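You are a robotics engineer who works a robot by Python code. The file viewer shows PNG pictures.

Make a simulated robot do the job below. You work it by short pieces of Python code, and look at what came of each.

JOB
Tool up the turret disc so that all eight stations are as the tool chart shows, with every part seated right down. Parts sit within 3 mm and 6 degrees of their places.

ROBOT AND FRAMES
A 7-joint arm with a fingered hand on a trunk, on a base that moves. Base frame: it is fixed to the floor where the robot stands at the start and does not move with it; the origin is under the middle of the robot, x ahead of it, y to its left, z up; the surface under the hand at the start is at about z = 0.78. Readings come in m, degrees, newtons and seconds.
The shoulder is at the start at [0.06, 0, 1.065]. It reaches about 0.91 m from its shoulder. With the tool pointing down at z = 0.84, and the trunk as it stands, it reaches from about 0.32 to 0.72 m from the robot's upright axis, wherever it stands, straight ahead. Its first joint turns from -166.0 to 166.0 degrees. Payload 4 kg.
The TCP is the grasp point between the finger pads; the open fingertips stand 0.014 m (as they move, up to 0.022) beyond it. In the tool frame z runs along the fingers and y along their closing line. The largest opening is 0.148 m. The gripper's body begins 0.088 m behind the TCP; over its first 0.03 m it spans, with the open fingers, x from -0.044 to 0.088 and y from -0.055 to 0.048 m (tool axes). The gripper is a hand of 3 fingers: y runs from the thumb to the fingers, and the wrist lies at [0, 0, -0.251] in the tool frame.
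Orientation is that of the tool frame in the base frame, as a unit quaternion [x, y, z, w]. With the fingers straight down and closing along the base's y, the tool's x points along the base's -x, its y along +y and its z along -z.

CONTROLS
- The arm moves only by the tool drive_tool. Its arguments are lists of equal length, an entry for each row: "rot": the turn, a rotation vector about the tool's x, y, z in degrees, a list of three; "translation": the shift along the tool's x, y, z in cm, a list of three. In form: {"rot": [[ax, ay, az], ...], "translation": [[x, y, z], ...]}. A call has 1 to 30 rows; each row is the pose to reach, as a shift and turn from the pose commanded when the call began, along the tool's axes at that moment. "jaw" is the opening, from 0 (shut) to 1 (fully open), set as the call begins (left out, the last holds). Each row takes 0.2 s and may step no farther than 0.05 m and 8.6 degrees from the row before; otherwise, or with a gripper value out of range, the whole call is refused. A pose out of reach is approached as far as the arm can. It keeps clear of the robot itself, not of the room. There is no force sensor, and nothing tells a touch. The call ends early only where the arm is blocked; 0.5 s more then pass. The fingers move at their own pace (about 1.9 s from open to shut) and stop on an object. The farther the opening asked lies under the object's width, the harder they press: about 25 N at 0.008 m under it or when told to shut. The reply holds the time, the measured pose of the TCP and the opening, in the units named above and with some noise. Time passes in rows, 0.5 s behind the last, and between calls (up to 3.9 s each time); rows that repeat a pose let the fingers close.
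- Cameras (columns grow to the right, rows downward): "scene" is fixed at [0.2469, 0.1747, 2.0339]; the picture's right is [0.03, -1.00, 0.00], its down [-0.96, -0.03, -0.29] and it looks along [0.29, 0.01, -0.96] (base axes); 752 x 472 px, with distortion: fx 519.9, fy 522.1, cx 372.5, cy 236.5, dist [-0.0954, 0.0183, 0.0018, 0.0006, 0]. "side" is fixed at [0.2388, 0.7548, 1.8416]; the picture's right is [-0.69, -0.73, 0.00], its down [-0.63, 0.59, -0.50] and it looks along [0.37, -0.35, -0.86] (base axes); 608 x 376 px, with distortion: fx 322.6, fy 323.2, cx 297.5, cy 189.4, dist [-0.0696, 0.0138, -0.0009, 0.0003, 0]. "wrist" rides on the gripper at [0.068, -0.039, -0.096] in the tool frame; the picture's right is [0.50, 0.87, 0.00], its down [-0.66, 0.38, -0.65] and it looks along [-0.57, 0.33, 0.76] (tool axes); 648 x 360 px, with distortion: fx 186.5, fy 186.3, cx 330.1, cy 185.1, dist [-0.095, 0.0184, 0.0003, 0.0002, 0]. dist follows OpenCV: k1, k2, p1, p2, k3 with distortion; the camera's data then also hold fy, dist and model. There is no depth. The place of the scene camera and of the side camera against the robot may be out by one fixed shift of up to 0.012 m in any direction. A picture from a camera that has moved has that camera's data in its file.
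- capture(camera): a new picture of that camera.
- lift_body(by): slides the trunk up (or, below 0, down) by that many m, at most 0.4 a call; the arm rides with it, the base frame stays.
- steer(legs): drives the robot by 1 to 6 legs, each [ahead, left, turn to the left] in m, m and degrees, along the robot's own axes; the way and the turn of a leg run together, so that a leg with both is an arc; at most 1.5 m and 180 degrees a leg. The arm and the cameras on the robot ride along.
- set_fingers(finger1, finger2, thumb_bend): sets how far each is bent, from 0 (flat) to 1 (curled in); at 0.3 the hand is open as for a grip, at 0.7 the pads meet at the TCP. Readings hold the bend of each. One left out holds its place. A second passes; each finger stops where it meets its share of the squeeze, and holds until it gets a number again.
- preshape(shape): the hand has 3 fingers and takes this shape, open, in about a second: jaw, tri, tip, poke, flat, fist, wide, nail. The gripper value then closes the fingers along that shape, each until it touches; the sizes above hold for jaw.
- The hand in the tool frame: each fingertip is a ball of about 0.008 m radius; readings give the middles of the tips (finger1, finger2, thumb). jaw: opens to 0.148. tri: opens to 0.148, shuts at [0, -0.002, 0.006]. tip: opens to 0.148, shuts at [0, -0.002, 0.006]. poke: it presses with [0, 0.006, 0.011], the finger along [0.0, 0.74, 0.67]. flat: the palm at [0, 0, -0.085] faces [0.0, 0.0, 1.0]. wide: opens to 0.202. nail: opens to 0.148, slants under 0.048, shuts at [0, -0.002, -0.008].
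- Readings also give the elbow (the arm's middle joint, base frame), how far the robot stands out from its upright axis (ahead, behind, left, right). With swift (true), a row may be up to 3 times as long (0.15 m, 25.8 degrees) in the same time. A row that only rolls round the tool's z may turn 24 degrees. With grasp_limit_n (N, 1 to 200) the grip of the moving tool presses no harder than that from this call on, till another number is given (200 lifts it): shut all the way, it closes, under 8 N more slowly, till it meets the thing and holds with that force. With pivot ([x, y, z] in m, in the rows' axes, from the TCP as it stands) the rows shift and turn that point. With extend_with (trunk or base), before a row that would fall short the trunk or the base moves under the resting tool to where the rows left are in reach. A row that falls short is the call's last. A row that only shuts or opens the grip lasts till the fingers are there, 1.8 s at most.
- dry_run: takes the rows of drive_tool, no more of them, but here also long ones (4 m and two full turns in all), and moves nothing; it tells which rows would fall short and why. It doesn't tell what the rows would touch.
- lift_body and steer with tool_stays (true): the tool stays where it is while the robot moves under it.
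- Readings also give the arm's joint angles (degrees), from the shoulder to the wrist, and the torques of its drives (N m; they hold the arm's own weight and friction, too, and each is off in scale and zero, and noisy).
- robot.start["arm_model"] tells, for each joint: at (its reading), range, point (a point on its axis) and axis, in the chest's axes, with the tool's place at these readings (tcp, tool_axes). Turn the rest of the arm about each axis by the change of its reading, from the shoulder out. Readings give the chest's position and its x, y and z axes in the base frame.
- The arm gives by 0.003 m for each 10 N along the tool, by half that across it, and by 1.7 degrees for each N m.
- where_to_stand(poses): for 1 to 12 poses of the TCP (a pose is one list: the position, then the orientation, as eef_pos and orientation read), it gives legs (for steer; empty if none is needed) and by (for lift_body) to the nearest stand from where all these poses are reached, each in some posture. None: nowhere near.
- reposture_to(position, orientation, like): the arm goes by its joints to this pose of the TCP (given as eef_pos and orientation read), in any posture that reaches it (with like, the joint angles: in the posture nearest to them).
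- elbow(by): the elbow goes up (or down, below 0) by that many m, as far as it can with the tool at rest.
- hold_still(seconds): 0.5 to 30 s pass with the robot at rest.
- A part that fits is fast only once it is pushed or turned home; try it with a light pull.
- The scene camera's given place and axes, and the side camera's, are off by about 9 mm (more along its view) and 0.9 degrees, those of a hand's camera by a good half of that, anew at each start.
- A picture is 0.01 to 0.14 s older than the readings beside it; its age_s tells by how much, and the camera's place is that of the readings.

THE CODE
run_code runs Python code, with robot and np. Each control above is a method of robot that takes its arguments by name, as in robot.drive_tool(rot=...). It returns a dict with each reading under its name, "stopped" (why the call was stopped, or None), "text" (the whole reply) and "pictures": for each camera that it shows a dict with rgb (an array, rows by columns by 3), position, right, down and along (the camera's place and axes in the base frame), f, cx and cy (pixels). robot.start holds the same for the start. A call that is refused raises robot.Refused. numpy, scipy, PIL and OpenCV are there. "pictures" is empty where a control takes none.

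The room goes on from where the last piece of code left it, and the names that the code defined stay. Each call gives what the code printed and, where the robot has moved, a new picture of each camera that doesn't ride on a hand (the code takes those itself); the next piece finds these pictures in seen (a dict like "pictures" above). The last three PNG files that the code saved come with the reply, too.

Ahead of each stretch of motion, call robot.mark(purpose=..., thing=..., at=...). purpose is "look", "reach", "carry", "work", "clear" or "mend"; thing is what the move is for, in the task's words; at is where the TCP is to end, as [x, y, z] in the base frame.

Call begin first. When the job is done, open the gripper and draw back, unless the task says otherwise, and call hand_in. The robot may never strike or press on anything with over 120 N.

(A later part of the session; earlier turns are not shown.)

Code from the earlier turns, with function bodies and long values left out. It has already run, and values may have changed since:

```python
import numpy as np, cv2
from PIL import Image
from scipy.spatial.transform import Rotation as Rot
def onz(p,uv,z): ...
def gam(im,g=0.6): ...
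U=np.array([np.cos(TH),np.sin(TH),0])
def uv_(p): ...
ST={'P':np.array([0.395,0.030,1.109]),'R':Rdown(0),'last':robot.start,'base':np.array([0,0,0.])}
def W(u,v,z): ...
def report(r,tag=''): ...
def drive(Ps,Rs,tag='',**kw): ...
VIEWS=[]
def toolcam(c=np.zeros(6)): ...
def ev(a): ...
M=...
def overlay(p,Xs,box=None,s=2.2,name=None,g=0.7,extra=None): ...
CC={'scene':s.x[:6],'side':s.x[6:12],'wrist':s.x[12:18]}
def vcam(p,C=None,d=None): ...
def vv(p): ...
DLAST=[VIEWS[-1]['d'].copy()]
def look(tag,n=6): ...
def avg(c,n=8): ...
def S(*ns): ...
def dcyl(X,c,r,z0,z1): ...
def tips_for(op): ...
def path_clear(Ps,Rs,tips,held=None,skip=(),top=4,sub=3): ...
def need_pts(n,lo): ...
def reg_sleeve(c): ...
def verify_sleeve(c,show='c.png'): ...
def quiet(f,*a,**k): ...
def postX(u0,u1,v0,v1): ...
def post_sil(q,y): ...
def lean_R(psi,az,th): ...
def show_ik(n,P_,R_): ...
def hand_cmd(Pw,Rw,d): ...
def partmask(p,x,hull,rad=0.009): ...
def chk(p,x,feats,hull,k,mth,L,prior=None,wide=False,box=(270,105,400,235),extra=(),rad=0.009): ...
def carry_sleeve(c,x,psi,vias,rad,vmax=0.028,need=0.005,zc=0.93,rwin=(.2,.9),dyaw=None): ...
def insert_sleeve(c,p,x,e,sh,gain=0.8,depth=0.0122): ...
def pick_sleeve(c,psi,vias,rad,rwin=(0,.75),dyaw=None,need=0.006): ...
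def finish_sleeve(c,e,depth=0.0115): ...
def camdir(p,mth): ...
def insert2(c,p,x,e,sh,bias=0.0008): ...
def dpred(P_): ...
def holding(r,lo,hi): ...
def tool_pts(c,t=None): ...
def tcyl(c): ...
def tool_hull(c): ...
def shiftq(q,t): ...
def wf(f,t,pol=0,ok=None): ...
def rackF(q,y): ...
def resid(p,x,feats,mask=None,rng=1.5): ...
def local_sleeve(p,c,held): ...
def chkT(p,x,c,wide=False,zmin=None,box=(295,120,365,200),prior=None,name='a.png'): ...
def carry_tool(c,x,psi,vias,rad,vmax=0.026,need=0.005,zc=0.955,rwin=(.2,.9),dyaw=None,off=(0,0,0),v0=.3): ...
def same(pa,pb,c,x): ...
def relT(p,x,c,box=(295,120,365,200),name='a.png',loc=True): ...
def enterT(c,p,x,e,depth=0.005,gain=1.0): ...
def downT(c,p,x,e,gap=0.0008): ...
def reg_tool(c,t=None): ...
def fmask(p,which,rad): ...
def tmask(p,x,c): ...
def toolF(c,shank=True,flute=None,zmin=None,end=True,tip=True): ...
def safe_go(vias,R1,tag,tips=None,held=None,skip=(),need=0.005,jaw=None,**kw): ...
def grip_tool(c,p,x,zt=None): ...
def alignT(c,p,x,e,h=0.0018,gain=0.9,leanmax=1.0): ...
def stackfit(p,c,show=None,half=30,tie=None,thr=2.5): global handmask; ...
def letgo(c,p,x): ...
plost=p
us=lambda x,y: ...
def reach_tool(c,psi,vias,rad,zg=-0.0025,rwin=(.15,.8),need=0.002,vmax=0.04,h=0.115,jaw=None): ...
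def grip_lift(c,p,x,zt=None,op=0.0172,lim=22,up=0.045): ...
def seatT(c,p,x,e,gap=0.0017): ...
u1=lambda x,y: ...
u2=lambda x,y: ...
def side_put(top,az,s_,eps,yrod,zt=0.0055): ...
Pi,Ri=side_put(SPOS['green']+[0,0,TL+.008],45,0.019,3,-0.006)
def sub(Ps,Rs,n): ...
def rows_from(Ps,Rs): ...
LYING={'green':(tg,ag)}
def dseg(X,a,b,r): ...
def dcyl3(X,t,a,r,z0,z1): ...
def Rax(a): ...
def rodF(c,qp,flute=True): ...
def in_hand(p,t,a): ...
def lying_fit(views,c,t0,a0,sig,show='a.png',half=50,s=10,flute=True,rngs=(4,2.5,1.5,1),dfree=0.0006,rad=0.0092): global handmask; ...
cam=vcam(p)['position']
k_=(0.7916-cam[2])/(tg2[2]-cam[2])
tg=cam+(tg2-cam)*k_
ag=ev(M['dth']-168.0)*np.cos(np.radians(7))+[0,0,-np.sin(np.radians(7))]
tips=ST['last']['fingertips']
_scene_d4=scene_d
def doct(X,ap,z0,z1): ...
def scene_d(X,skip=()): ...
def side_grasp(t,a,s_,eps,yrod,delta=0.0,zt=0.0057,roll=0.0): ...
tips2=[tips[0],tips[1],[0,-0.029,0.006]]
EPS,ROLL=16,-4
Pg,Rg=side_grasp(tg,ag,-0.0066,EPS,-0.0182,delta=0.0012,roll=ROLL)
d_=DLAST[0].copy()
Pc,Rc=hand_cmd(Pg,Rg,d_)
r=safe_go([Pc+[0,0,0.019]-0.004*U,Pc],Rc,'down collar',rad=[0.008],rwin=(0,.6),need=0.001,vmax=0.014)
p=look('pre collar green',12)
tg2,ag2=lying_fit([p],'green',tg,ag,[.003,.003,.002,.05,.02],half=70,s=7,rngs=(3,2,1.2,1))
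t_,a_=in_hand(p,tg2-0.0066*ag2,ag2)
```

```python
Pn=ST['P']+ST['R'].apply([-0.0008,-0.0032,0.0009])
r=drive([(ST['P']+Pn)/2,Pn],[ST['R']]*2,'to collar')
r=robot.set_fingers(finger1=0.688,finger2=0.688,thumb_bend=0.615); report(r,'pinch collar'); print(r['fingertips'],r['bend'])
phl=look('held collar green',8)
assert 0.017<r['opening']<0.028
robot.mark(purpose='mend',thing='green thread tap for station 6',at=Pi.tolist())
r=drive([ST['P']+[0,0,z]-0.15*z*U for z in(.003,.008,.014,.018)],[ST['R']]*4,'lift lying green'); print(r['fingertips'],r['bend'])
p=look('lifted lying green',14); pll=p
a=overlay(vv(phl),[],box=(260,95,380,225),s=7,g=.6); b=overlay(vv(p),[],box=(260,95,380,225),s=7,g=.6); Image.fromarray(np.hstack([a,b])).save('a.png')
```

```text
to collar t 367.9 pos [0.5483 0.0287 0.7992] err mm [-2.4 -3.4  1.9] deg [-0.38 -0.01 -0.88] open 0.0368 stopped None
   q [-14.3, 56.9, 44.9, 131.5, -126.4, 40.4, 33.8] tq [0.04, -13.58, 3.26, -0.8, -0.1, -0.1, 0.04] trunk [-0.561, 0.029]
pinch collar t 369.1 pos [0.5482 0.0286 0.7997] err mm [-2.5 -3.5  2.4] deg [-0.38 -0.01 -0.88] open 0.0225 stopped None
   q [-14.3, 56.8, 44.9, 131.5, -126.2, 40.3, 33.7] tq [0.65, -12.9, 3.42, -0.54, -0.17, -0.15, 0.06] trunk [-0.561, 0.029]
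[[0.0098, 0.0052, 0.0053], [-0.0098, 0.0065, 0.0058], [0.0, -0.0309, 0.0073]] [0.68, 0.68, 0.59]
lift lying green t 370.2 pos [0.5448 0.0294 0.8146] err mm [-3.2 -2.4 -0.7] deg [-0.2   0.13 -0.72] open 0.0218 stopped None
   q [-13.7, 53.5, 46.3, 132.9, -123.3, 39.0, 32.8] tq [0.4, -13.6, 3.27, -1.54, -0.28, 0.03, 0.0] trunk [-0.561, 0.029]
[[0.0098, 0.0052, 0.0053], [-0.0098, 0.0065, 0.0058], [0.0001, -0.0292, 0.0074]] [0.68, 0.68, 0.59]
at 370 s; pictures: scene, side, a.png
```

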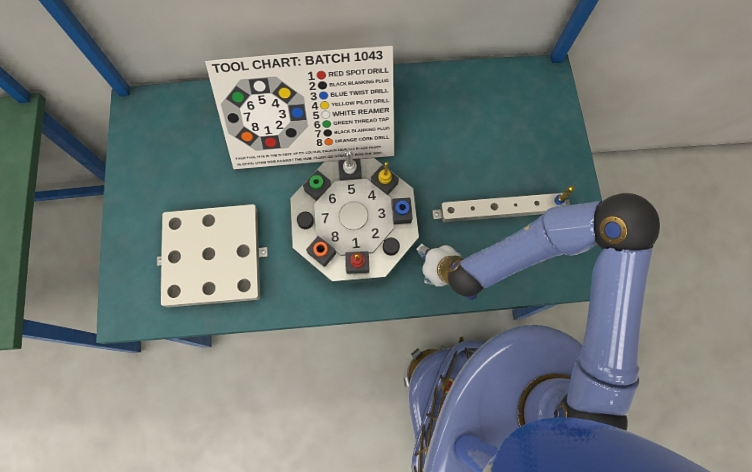

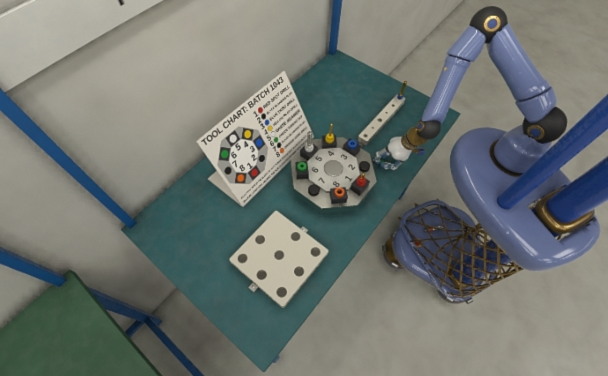

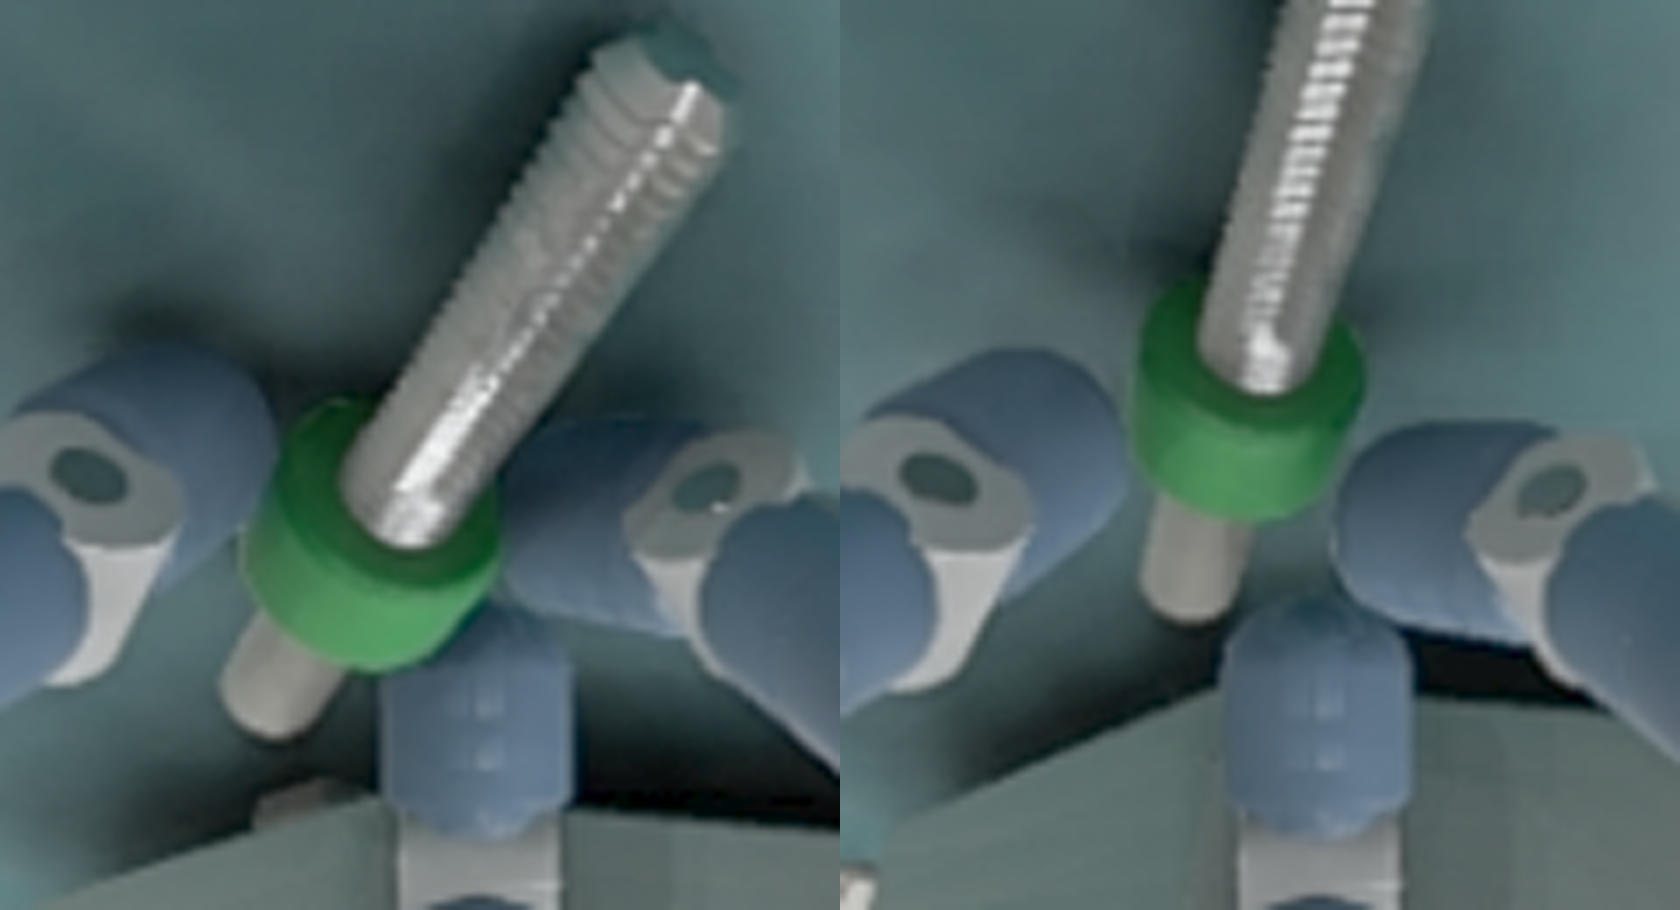

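```python
def ballpts(p,rad=0.008):
    tc=toolcam(CC['wrist']); out=[]; a=np.arange(28)*np.pi/14
    for c_ in np.array(p['r']['fingertips']):
        d=c_-tc['position']; d/=np.linalg.norm(d); e1=np.cross(d,[0,0,1.]); e1/=np.linalg.norm(e1); e2=np.cross(d,e1)
        out+=[c_+rad*(np.cos(a)[:,None]*e1+np.sin(a)[:,None]*e2),c_[None]]
    return out
def tview(p): q=dict(toolcam(CC['wrist'])); q['rgb']=p['rgb']; return q
phl['d']=d_.copy()
tg3,ag3=lying_fit([phl],'green',tg2,ag2,[.003,.003,.002,.05,.03],half=70,s=7,rngs=(3,2,1.2,1),show='c.png',rad=0.007)
t_,a_=in_hand(phl,tg3-0.0066*ag3,ag3); print('collar centre',np.round(t_*1000,2),np.round(np.degrees(a_),2))
vh=[v for v in VIEWS if v['tag']=='held yellow t'][0]
ims=[overlay(tview(v_),ballpts(v_),box=(265,135,365,220),s=9,g=.55) for v_ in(phl,p,plost,vh)]
Image.fromarray(np.vstack([np.hstack(ims[:2]),np.hstack(ims[2:])])).save('a.png')
print(toolcam(CC['wrist'])['position'],CC['wrist']); print(ST['last']['text'])
```

```text
y [ 0.47  2.99 -1.   53.08 -7.34] 
 sd [0.28 0.22 0.25 2.57 5.16] med 0.20
  {(0, 'ct_n'): (7, -0.05), (0, 'cb_n'): (11, 0.47), (0, 'ct_f'): (4, -0.52), (0, 'cs0'): (1, -0.77), (0, 'cs1'): (4, 0.27), (0, 't0'): (7, -0.44), (0, 't1'): (7, 0.26), (0, 'end'): (12, 0.03), (0, 'f0'): (15, 0.04), (0, 'f1'): (16, -0.09), (0, 'tip'): (6, 0.1)}
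 collar top [ 0.5483 -0.0508  0.7901] az -165.2 slope -8.0
collar centre [ -1.45 -11.34   8.78] [ 55.22  -2.87 -15.02]
[ 0.074  -0.0408 -0.0987] [ 0.0012 -0.0022 -0.0049 -0.0022 -0.0003 -0.013 ]
time: 370.2
eef_pos: [0.5448, 0.0294, 0.8146]
orientation: [-0.161, 0.966, 0.066, 0.192]
opening: 0.0218
shape: fingers
bend: [0.68, 0.68, 0.59]
fingertips: [[0.0098, 0.0052, 0.0053], [-0.0098, 0.0065, 0.0058], [0.0001, -0.0292, 0.0074]]
joint angles: [-13.7, 53.5, 46.3, 132.9, -123.3, 39.0, 32.8]
joint torques: [0.4, -13.6, 3.27, -1.54, -0.28, 0.03, 0.0]
elbow: [0.4883, -0.2114, 1.3061]
joints allow a turn about the tool's z of: [180.0, -260.0]
trunk travel left (down, up): [-0.561, 0.029]
robot x, y, heading: [0.1463, -0.193, -18.4]
stands out: [0.411, 0.337, 0.381, 0.305]
chest position: [0.1445, -0.1951, 1.1258]
chest axes: [[0.9486, -0.3163, 0.0], [0.3163, 0.9486, -0.0001], [0.0, 0.0001, 1.0]]
at 370 s; pictures: c.png, a.png
```

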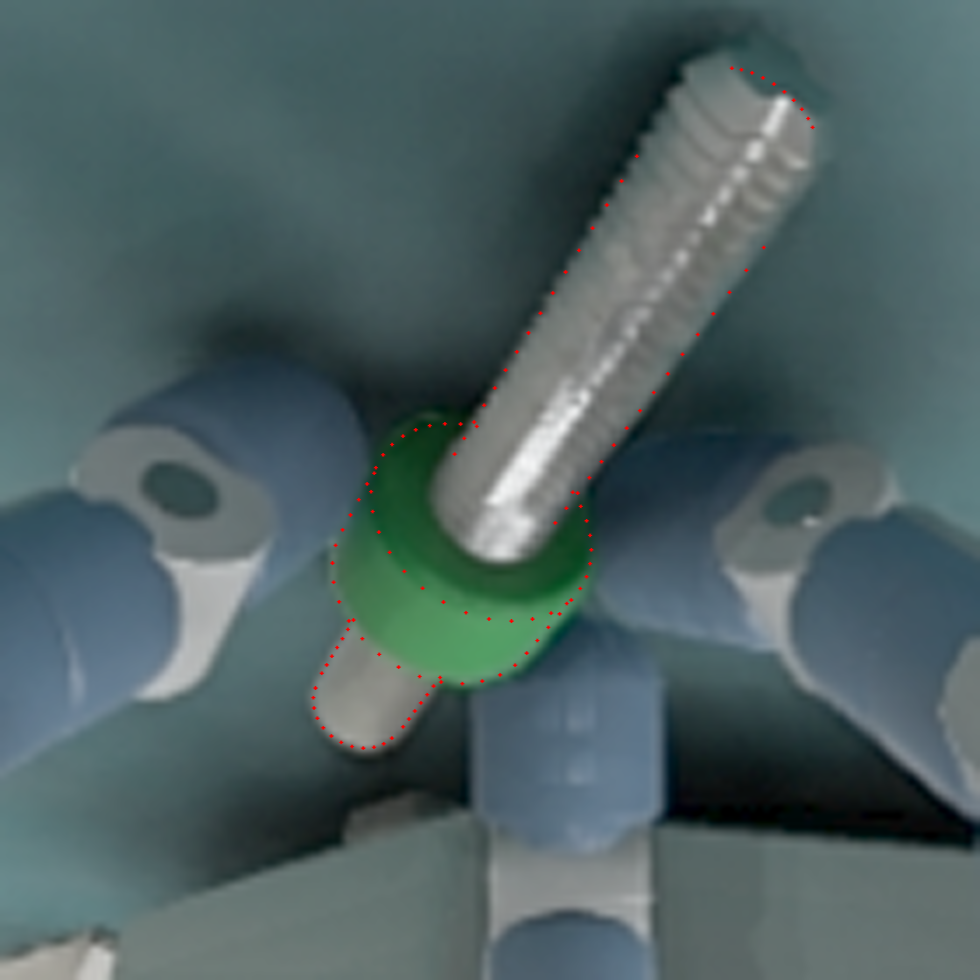

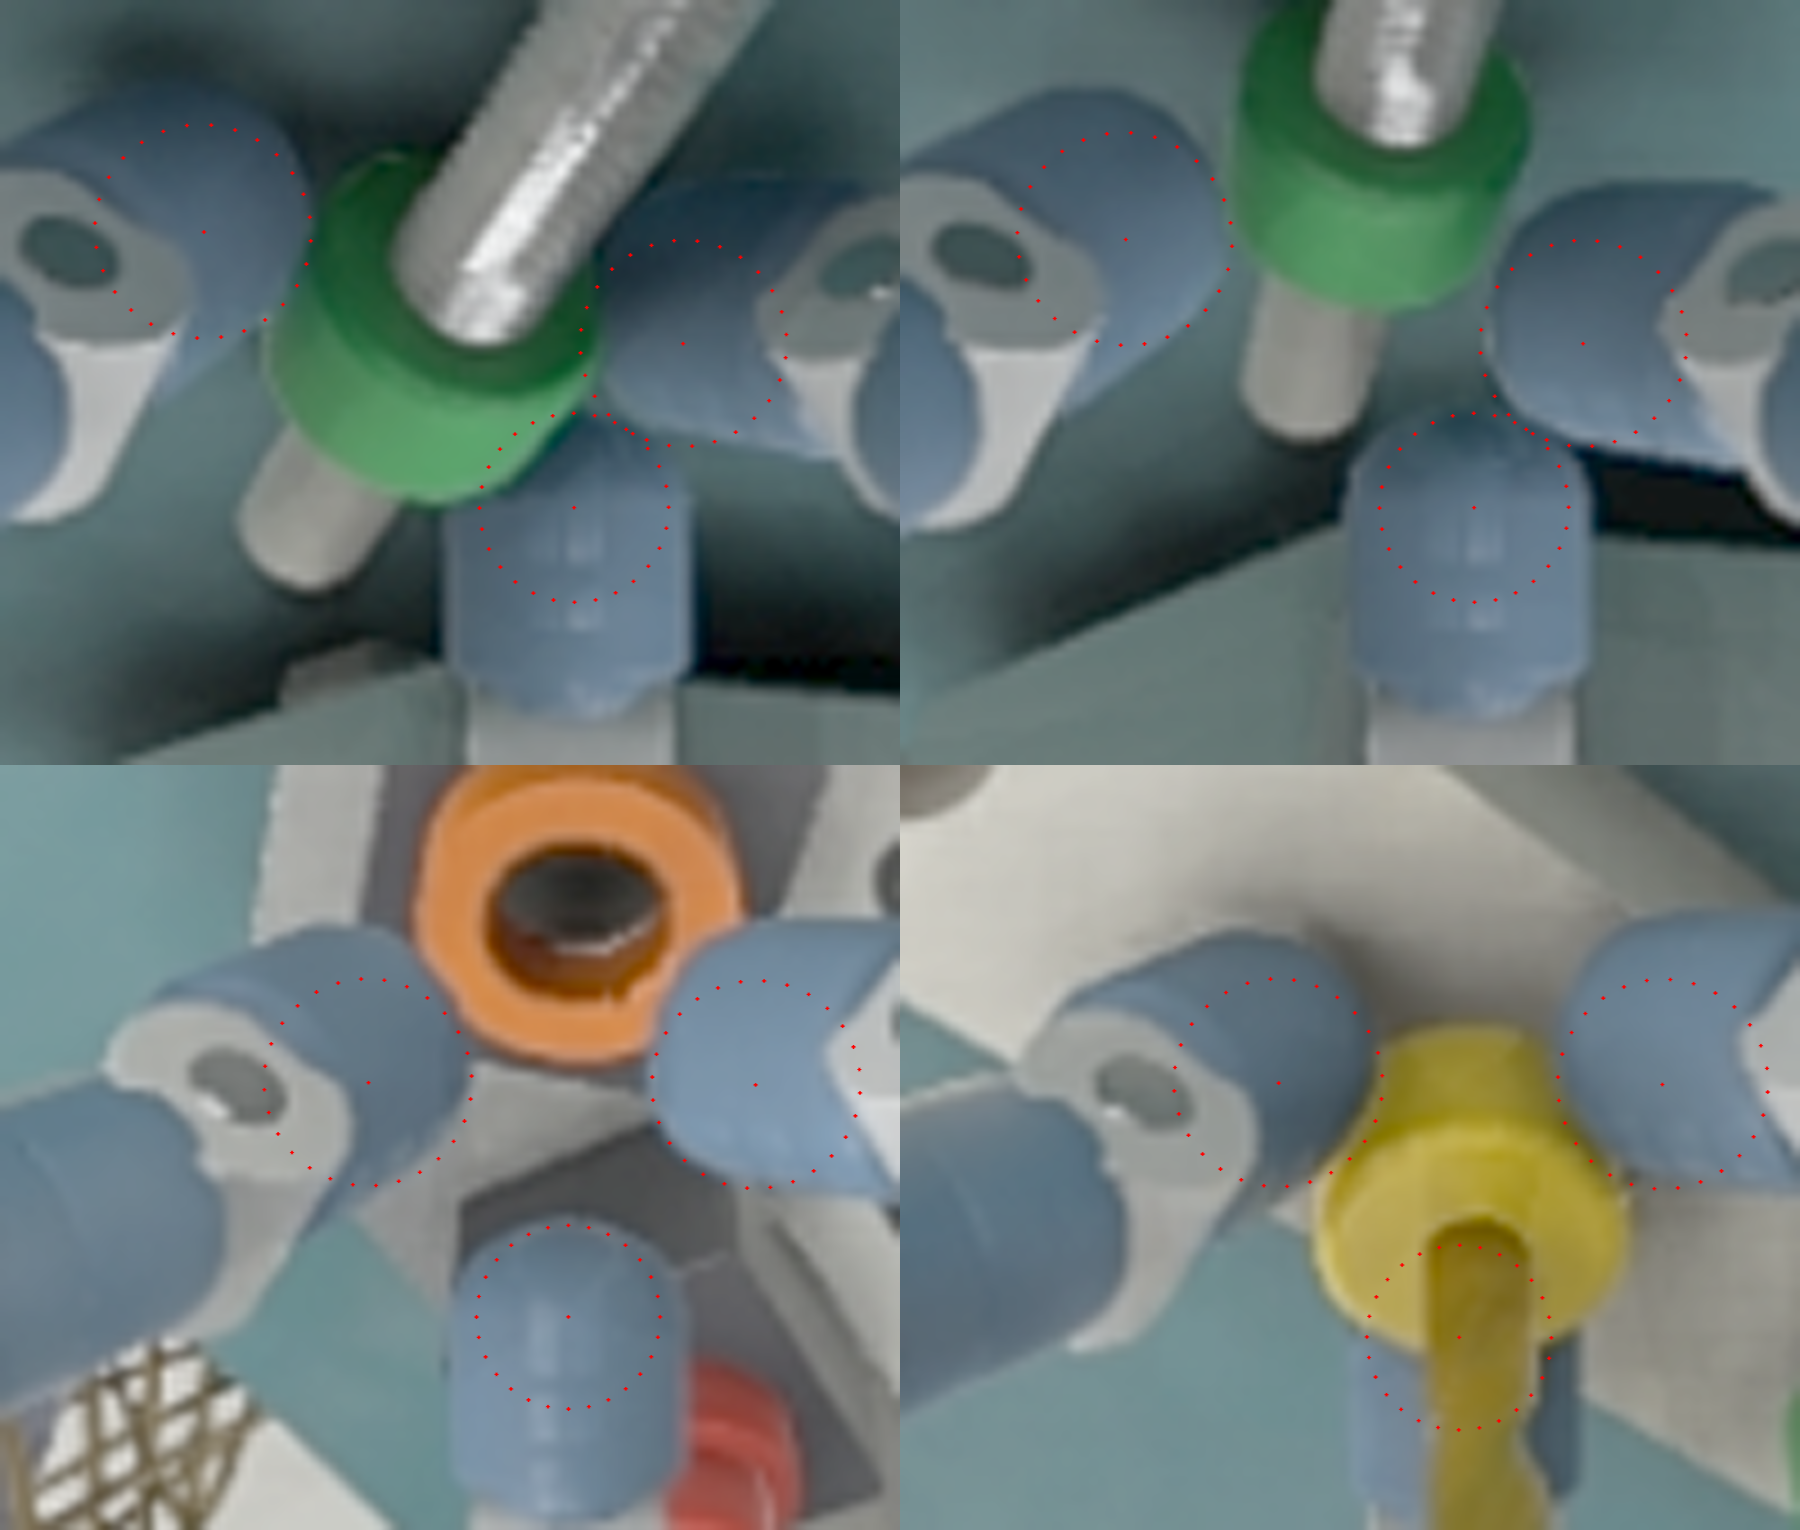

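```python
p['d']=d_.copy(); p['d'][2]=0.001
best=None
for az in(-150,-145,-140):
    a_=ev(M['dth']+az)*np.cos(np.radians(7))+[0,0,-np.sin(np.radians(7))]
    c0=onz(vcam(p),np.array([[260+(1250-840)/7,95+385/7]]),0.7916)[0]
    t_,a_=lying_fit([p],'green',c0,a_,[.004,.004,.001,.1,.02],half=70,s=7,rngs=(5,3,1.5,1),show='c.png' if az==-145 else None)
    if az==-145: tg,ag=t_,a_
LYING['green']=(tg,ag)
```

```text
y [ -2.29  -2.54  -0.65 -71.08   2.36] 
 sd [0.3  0.24 0.39 1.76 6.83] med 0.18
  {(0, 'ct_n'): (3, 0.02), (0, 'cb_n'): (6, 0.46), (0, 'ct_f'): (10, -0.18), (0, 'cs0'): (5, -0.11), (0, 'cs1'): (4, -0.39), (0, 't0'): (7, -0.28), (0, 't1'): (7, 0.2), (0, 'end'): (12, -0.01), (0, 'f0'): (15, -0.04), (0, 'f1'): (16, -0.04), (0, 'tip'): (8, 0.09)}
 collar top [ 0.5444 -0.0525  0.7909] az -154.1 slope -6.8
 y [ 0.38  0.43 -0.94 27.77 13.85] 
 sd [ 0.52  0.43  0.59  6.62 10.78] med 0.31
  {(0, 'ct_n'): (3, -0.31), (0, 'cb_n'): (2, -0.2), (0, 'ct_f'): (4, -0.09), (0, 'cs0'): (4, 0.56), (0, 'end'): (2, 0.02), (0, 'f0'): (7, -0.62), (0, 'f1'): (3, -0.16), (0, 'tip'): (2, 0.16)}
 collar top [ 0.5474 -0.0499  0.7907] az -143.5 slope -6.2
 y [ -4.19  -4.6    0.09 -30.1    5.72] 
 sd [ 0.53  0.43  0.45  6.19 11.67] med 0.25
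  {(0, 'ct_n'): (5, 0.02), (0, 'cb_n'): (12, -0.1), (0, 'ct_f'): (9, -0.28), (0, 'cs0'): (4, -0.13), (0, 'cs1'): (4, 0.3), (0, 'end'): (1, 0.26), (0, 'f0'): (5, 0.09)}
 collar top [ 0.5422 -0.0543  0.7917] az -141.8 slope -6.7
at 370 s; pictures: c.png
```

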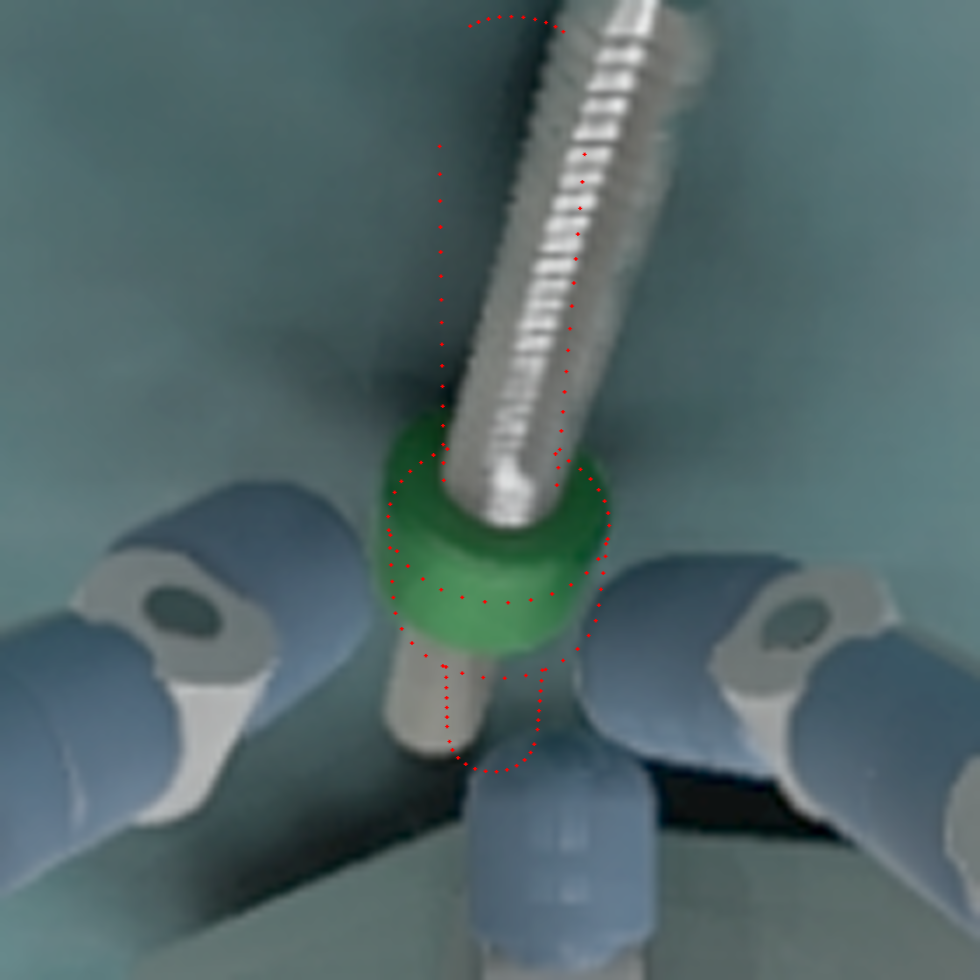

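```python
a_=ev(M['dth']-154.1)*np.cos(np.radians(7))+[0,0,-np.sin(np.radians(7))]
tg,ag=lying_fit([p],'green',W(.5444,-.0525,.7912),a_,[.002,.002,.0006,.05,.01],half=70,s=7,rngs=(2,1.2,1),show='c.png'); LYING['green']=(tg,ag)
Pg,Rg=side_grasp(tg,ag,0.024,0,-0.003); d_[2]=0.0015; DLAST[0]=d_.copy(); Pc,Rc=hand_cmd(Pg,Rg,d_)
up_=Pc+[0,0,0.098]
keep=ST['P'],ST['R']; ST['P'],ST['R']=up_+d_[:3],Rg; c_=path_clear([up_+d_[:3]],[Rg],tips_for(0.148)); ST['P'],ST['R']=keep; assert c_>0.012
robot.mark(purpose='mend',thing='green thread tap dropped on the bench',at=Pg.tolist())
r=safe_go([up_],Rc,'up for nail',need=0.004,vmax=0.03,v0=.3,v1=.3,rwin=(.15,1))
r=robot.preshape(shape='nail'); report(r,'nail'); print(r['fingertips'],r['bend'])
r=drive([ST['P']]*6+[ST['P']-[0,0,z] for z in(.008,.022,.038,.05,.056)],[ST['R']]*11,'nail 24',jaw=0.024/0.148,grasp_limit_n=5); print(r['fingertips'],r['bend'])
p=look('nail hover',12); pnh=p
overlay(tview(p),ballpts(p),box=(240,90,420,250),s=7,g=.55,name='a.png')
```

```text
y [-0.01  0.   -0.26  0.04  2.34] 
 sd [0.25 0.2  0.32 1.74 5.5 ] med 0.18
  {(0, 'ct_n'): (3, 0.01), (0, 'cb_n'): (6, 0.45), (0, 'ct_f'): (10, -0.18), (0, 'cs0'): (5, -0.1), (0, 'cs1'): (4, -0.39), (0, 't0'): (7, -0.28), (0, 't1'): (7, 0.2), (0, 'end'): (12, -0.0), (0, 'f0'): (15, -0.04), (0, 'f1'): (16, -0.03), (0, 'tip'): (8, 0.1)}
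 collar top [ 0.5444 -0.0525  0.7909] az -154.1 slope -6.9
  clear mm [('P2', np.float64(32.0), 'row 0', 'hand'), ('disc', np.float64(41.5), 'row 0', 'hand'), ('B3', np.float64(54.6), 'row 0', 'hand'), ('hub', np.float64(61.4), 'row 0', 'hand')]
  clear mm [('tgreen', np.float64(7.3), 'row 0', 'hand'), ('disc', np.float64(16.2), 'row 0', 'hand'), ('table', np.float64(23.7), 'row 0', 'hand'), ('P2', np.float64(38.5), 'row 0', 'hand')]
up for nail t 371.6 pos [0.5252 0.0045 0.8909] err mm [-1.7 -3.6  0.7] deg [-0.11  0.1  -0.77] open 0.0214 stopped None
   q [-6.9, 39.9, 54.4, 127.1, -62.3, 36.2, -35.0] tq [0.78, -11.74, 3.55, -3.08, -0.11, -0.05, 0.05] trunk [-0.561, 0.029]
nail t 372.5 pos [0.5253 0.0048 0.8909] err mm [-1.6 -3.3  0.7] deg [-0.11  0.1  -0.77] open 0.139 stopped None
   q [-6.9, 39.9, 54.5, 127.0, -62.3, 36.3, -35.0] tq [0.34, -12.02, 3.28, -2.95, -0.16, -0.15, 0.05] trunk [-0.561, 0.029]
[[0.0701, 0.0397, 0.0075], [-0.0689, 0.0397, 0.0073], [0.0005, -0.0805, 0.0058]] [0.31, 0.31, 0.32]
nail 24 t 377.2 pos [0.5244 0.0051 0.8343] err mm [-2.5 -3.   0.1] deg [ 0.11  0.17 -0.76] open 0.0235 stopped None
   q [-15.0, 45.8, 43.8, 126.6, -74.5, 30.4, -24.4] tq [0.13, -13.64, 3.03, -1.8, -0.2, -0.17, 0.07] trunk [-0.561, 0.029]
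[[0.0171, 0.0103, -0.0081], [-0.0165, 0.01, -0.0079], [0.0, -0.0197, -0.0077]] [0.69, 0.69, 0.57]
at 377 s; pictures: scene, side, c.png, a.png
```

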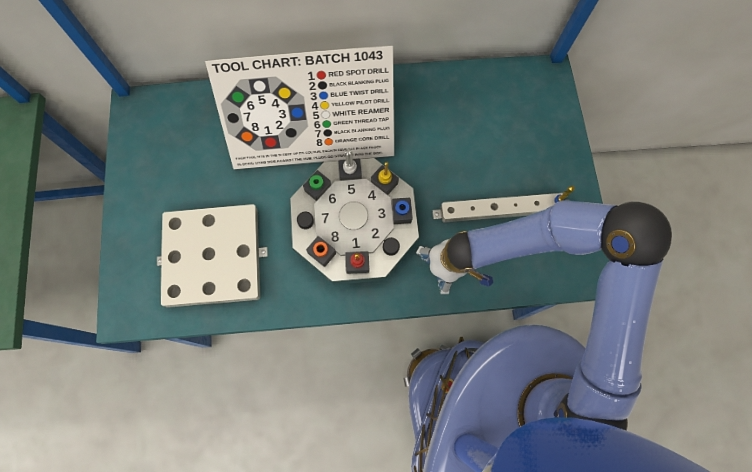

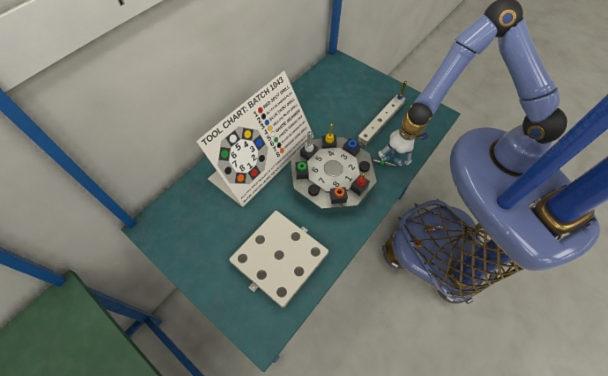

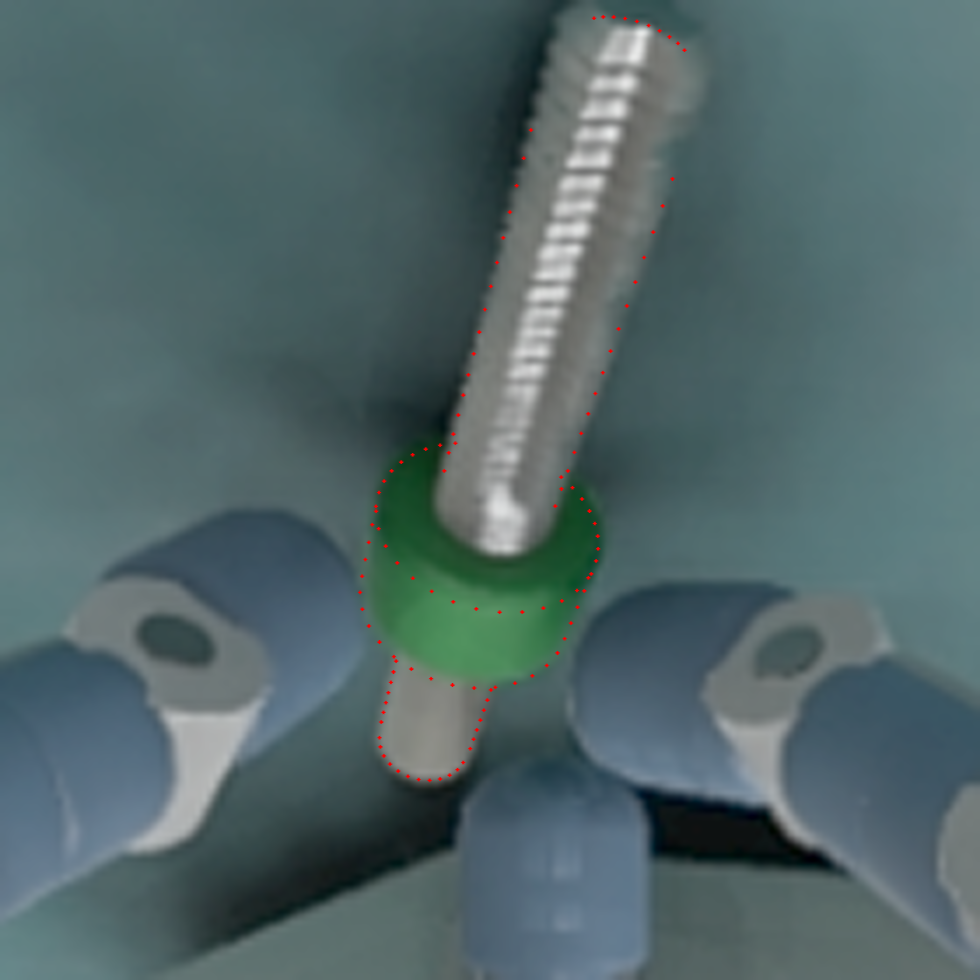

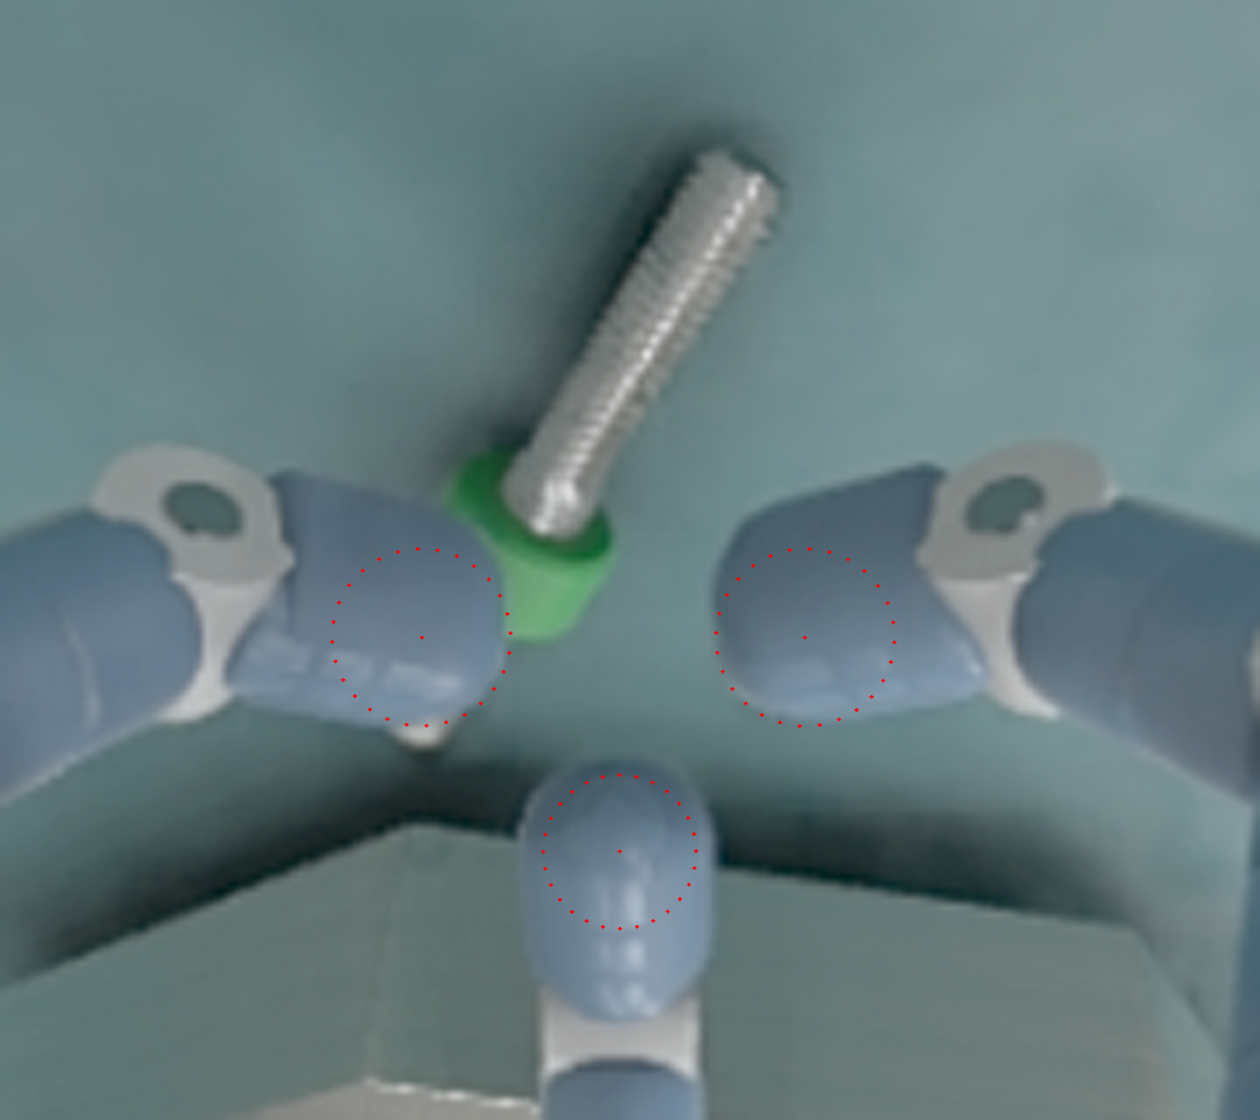

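```python
print(ST['last'].keys())
print({k:v for k,v in ST['last'].items() if k not in('pictures','text')})
print(ST['last']['text'])
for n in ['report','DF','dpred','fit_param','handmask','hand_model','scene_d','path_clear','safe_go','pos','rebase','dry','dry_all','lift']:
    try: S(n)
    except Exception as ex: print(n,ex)
Image.fromarray(cv2.resize(gam(pnh['rgb'],0.7),None,fx=2.4,fy=2.4,interpolation=cv2.INTER_CUBIC)).save('a.png')
sc=avg('scene',4); sd=avg('side',4)
Image.fromarray(cv2.resize(gam(sc['rgb'],0.8),None,fx=2,fy=2,interpolation=cv2.INTER_CUBIC)).save('b.png')
Image.fromarray(cv2.resize(gam(sd['rgb'],0.8),None,fx=2.4,fy=2.4,interpolation=cv2.INTER_CUBIC)).save('c.png')
```

```text
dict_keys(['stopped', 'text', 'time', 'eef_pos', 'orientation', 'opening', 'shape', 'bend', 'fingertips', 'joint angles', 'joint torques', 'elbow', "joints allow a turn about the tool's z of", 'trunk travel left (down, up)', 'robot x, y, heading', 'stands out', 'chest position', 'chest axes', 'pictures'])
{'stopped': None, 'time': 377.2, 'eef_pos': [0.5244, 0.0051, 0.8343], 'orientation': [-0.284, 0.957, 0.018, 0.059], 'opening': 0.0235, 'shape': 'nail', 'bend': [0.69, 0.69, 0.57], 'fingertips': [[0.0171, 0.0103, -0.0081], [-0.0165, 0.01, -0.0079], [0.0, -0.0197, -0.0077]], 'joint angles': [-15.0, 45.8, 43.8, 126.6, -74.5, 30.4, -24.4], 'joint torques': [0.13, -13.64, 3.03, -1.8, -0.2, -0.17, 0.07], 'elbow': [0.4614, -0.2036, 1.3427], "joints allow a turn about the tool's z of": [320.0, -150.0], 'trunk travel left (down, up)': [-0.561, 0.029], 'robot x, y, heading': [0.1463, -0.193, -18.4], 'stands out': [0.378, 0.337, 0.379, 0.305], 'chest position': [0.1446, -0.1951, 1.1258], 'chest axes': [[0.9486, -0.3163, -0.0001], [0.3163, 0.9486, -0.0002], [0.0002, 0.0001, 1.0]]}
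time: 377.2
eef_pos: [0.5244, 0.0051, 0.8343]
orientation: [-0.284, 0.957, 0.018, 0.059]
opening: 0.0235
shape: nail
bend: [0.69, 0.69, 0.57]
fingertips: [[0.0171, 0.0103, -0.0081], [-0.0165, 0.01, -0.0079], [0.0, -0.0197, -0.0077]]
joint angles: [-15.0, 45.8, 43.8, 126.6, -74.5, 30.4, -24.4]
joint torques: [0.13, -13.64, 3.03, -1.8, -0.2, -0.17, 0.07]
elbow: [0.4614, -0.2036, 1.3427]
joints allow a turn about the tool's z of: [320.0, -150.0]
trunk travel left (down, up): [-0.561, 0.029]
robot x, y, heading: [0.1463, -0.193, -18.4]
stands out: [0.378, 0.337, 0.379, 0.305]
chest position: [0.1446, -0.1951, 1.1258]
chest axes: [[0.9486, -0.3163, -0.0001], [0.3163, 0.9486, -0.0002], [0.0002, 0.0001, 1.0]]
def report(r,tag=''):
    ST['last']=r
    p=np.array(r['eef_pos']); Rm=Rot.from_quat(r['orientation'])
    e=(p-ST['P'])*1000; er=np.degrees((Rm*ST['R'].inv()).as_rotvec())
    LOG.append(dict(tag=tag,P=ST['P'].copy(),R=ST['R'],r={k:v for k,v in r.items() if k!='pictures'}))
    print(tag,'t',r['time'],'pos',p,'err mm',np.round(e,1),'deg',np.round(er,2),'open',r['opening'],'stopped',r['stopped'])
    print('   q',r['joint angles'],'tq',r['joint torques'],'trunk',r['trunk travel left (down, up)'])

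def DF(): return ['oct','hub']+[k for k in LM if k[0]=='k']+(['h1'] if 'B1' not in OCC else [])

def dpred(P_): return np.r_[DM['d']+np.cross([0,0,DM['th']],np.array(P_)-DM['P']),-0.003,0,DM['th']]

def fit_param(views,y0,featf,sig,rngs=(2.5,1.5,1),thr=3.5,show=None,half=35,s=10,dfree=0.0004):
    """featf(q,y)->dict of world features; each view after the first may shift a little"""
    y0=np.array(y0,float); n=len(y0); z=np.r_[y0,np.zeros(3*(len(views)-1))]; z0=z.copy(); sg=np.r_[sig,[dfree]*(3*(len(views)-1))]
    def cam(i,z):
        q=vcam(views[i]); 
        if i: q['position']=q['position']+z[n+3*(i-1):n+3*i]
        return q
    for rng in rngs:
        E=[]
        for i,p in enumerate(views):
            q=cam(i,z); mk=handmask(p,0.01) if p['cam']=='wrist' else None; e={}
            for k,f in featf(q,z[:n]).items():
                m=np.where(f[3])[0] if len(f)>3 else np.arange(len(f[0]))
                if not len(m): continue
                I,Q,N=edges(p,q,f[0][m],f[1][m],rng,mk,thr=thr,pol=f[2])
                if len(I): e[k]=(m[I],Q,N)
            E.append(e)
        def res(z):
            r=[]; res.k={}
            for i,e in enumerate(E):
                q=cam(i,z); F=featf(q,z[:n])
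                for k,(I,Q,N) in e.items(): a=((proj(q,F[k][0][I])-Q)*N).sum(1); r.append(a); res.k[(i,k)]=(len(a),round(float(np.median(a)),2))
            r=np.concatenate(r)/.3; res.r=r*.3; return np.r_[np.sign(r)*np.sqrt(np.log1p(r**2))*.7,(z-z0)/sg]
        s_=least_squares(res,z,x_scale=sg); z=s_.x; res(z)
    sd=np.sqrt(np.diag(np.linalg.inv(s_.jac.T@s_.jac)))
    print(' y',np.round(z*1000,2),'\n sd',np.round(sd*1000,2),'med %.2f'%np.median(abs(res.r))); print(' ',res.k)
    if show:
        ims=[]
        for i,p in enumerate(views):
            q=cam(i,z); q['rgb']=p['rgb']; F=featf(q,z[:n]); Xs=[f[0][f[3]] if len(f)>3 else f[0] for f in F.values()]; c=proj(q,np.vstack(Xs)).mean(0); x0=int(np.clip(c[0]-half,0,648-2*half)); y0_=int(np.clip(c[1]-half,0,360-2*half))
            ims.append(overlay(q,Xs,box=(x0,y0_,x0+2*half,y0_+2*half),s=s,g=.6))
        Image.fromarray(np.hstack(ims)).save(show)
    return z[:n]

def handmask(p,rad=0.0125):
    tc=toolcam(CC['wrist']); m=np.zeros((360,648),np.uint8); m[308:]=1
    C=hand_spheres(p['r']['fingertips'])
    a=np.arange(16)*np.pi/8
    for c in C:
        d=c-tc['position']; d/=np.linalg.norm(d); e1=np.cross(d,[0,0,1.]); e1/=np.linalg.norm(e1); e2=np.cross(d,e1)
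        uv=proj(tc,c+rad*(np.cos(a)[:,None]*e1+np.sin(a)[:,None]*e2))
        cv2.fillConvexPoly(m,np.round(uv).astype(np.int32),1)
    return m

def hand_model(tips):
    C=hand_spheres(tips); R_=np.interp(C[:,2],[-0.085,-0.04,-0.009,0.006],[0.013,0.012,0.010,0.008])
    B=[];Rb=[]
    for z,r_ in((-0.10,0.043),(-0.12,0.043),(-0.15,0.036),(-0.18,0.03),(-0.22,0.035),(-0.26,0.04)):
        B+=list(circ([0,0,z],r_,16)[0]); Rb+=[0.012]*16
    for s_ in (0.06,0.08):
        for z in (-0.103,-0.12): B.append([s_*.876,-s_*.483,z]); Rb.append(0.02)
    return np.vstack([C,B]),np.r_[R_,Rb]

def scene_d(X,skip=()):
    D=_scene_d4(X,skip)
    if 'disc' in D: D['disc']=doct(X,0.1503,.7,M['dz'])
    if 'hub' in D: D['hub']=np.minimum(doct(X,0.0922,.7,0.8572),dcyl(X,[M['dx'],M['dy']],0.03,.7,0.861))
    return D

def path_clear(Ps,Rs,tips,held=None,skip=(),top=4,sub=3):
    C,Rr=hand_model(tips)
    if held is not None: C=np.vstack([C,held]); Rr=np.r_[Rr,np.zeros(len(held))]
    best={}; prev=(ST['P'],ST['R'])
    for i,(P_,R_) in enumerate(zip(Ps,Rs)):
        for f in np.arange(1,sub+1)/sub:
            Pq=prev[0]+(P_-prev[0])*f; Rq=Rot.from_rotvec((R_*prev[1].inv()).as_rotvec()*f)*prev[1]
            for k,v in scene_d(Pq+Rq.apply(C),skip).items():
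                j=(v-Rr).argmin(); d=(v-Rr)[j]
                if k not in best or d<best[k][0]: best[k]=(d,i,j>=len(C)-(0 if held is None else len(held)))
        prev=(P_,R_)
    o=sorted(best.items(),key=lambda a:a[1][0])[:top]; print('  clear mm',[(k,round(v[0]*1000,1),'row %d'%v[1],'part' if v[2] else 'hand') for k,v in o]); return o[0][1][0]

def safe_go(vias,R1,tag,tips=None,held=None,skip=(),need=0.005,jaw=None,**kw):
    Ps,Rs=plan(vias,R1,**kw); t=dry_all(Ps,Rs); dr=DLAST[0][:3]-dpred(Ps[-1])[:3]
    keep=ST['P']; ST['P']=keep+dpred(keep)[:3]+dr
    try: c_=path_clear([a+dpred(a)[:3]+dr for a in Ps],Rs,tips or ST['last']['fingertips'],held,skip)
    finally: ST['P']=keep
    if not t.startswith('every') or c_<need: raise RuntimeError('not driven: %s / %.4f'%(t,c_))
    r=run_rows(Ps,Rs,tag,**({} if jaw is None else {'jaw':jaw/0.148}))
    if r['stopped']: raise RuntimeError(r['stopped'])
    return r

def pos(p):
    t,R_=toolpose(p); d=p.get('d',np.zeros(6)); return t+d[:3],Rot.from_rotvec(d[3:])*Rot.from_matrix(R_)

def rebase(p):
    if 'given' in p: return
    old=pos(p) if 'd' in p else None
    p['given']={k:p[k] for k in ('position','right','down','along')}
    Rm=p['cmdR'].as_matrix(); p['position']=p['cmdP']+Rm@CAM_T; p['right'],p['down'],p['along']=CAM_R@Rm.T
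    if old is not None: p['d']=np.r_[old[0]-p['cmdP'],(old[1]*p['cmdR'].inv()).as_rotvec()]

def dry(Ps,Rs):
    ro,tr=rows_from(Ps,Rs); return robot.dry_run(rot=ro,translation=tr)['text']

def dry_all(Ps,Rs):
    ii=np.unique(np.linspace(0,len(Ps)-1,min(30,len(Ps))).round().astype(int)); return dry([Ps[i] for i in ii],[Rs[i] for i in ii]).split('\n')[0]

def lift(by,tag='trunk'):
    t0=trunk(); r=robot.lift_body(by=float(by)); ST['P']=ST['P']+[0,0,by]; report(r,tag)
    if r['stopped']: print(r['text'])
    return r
at 377 s; pictures: a.png, b.png, c.png
```

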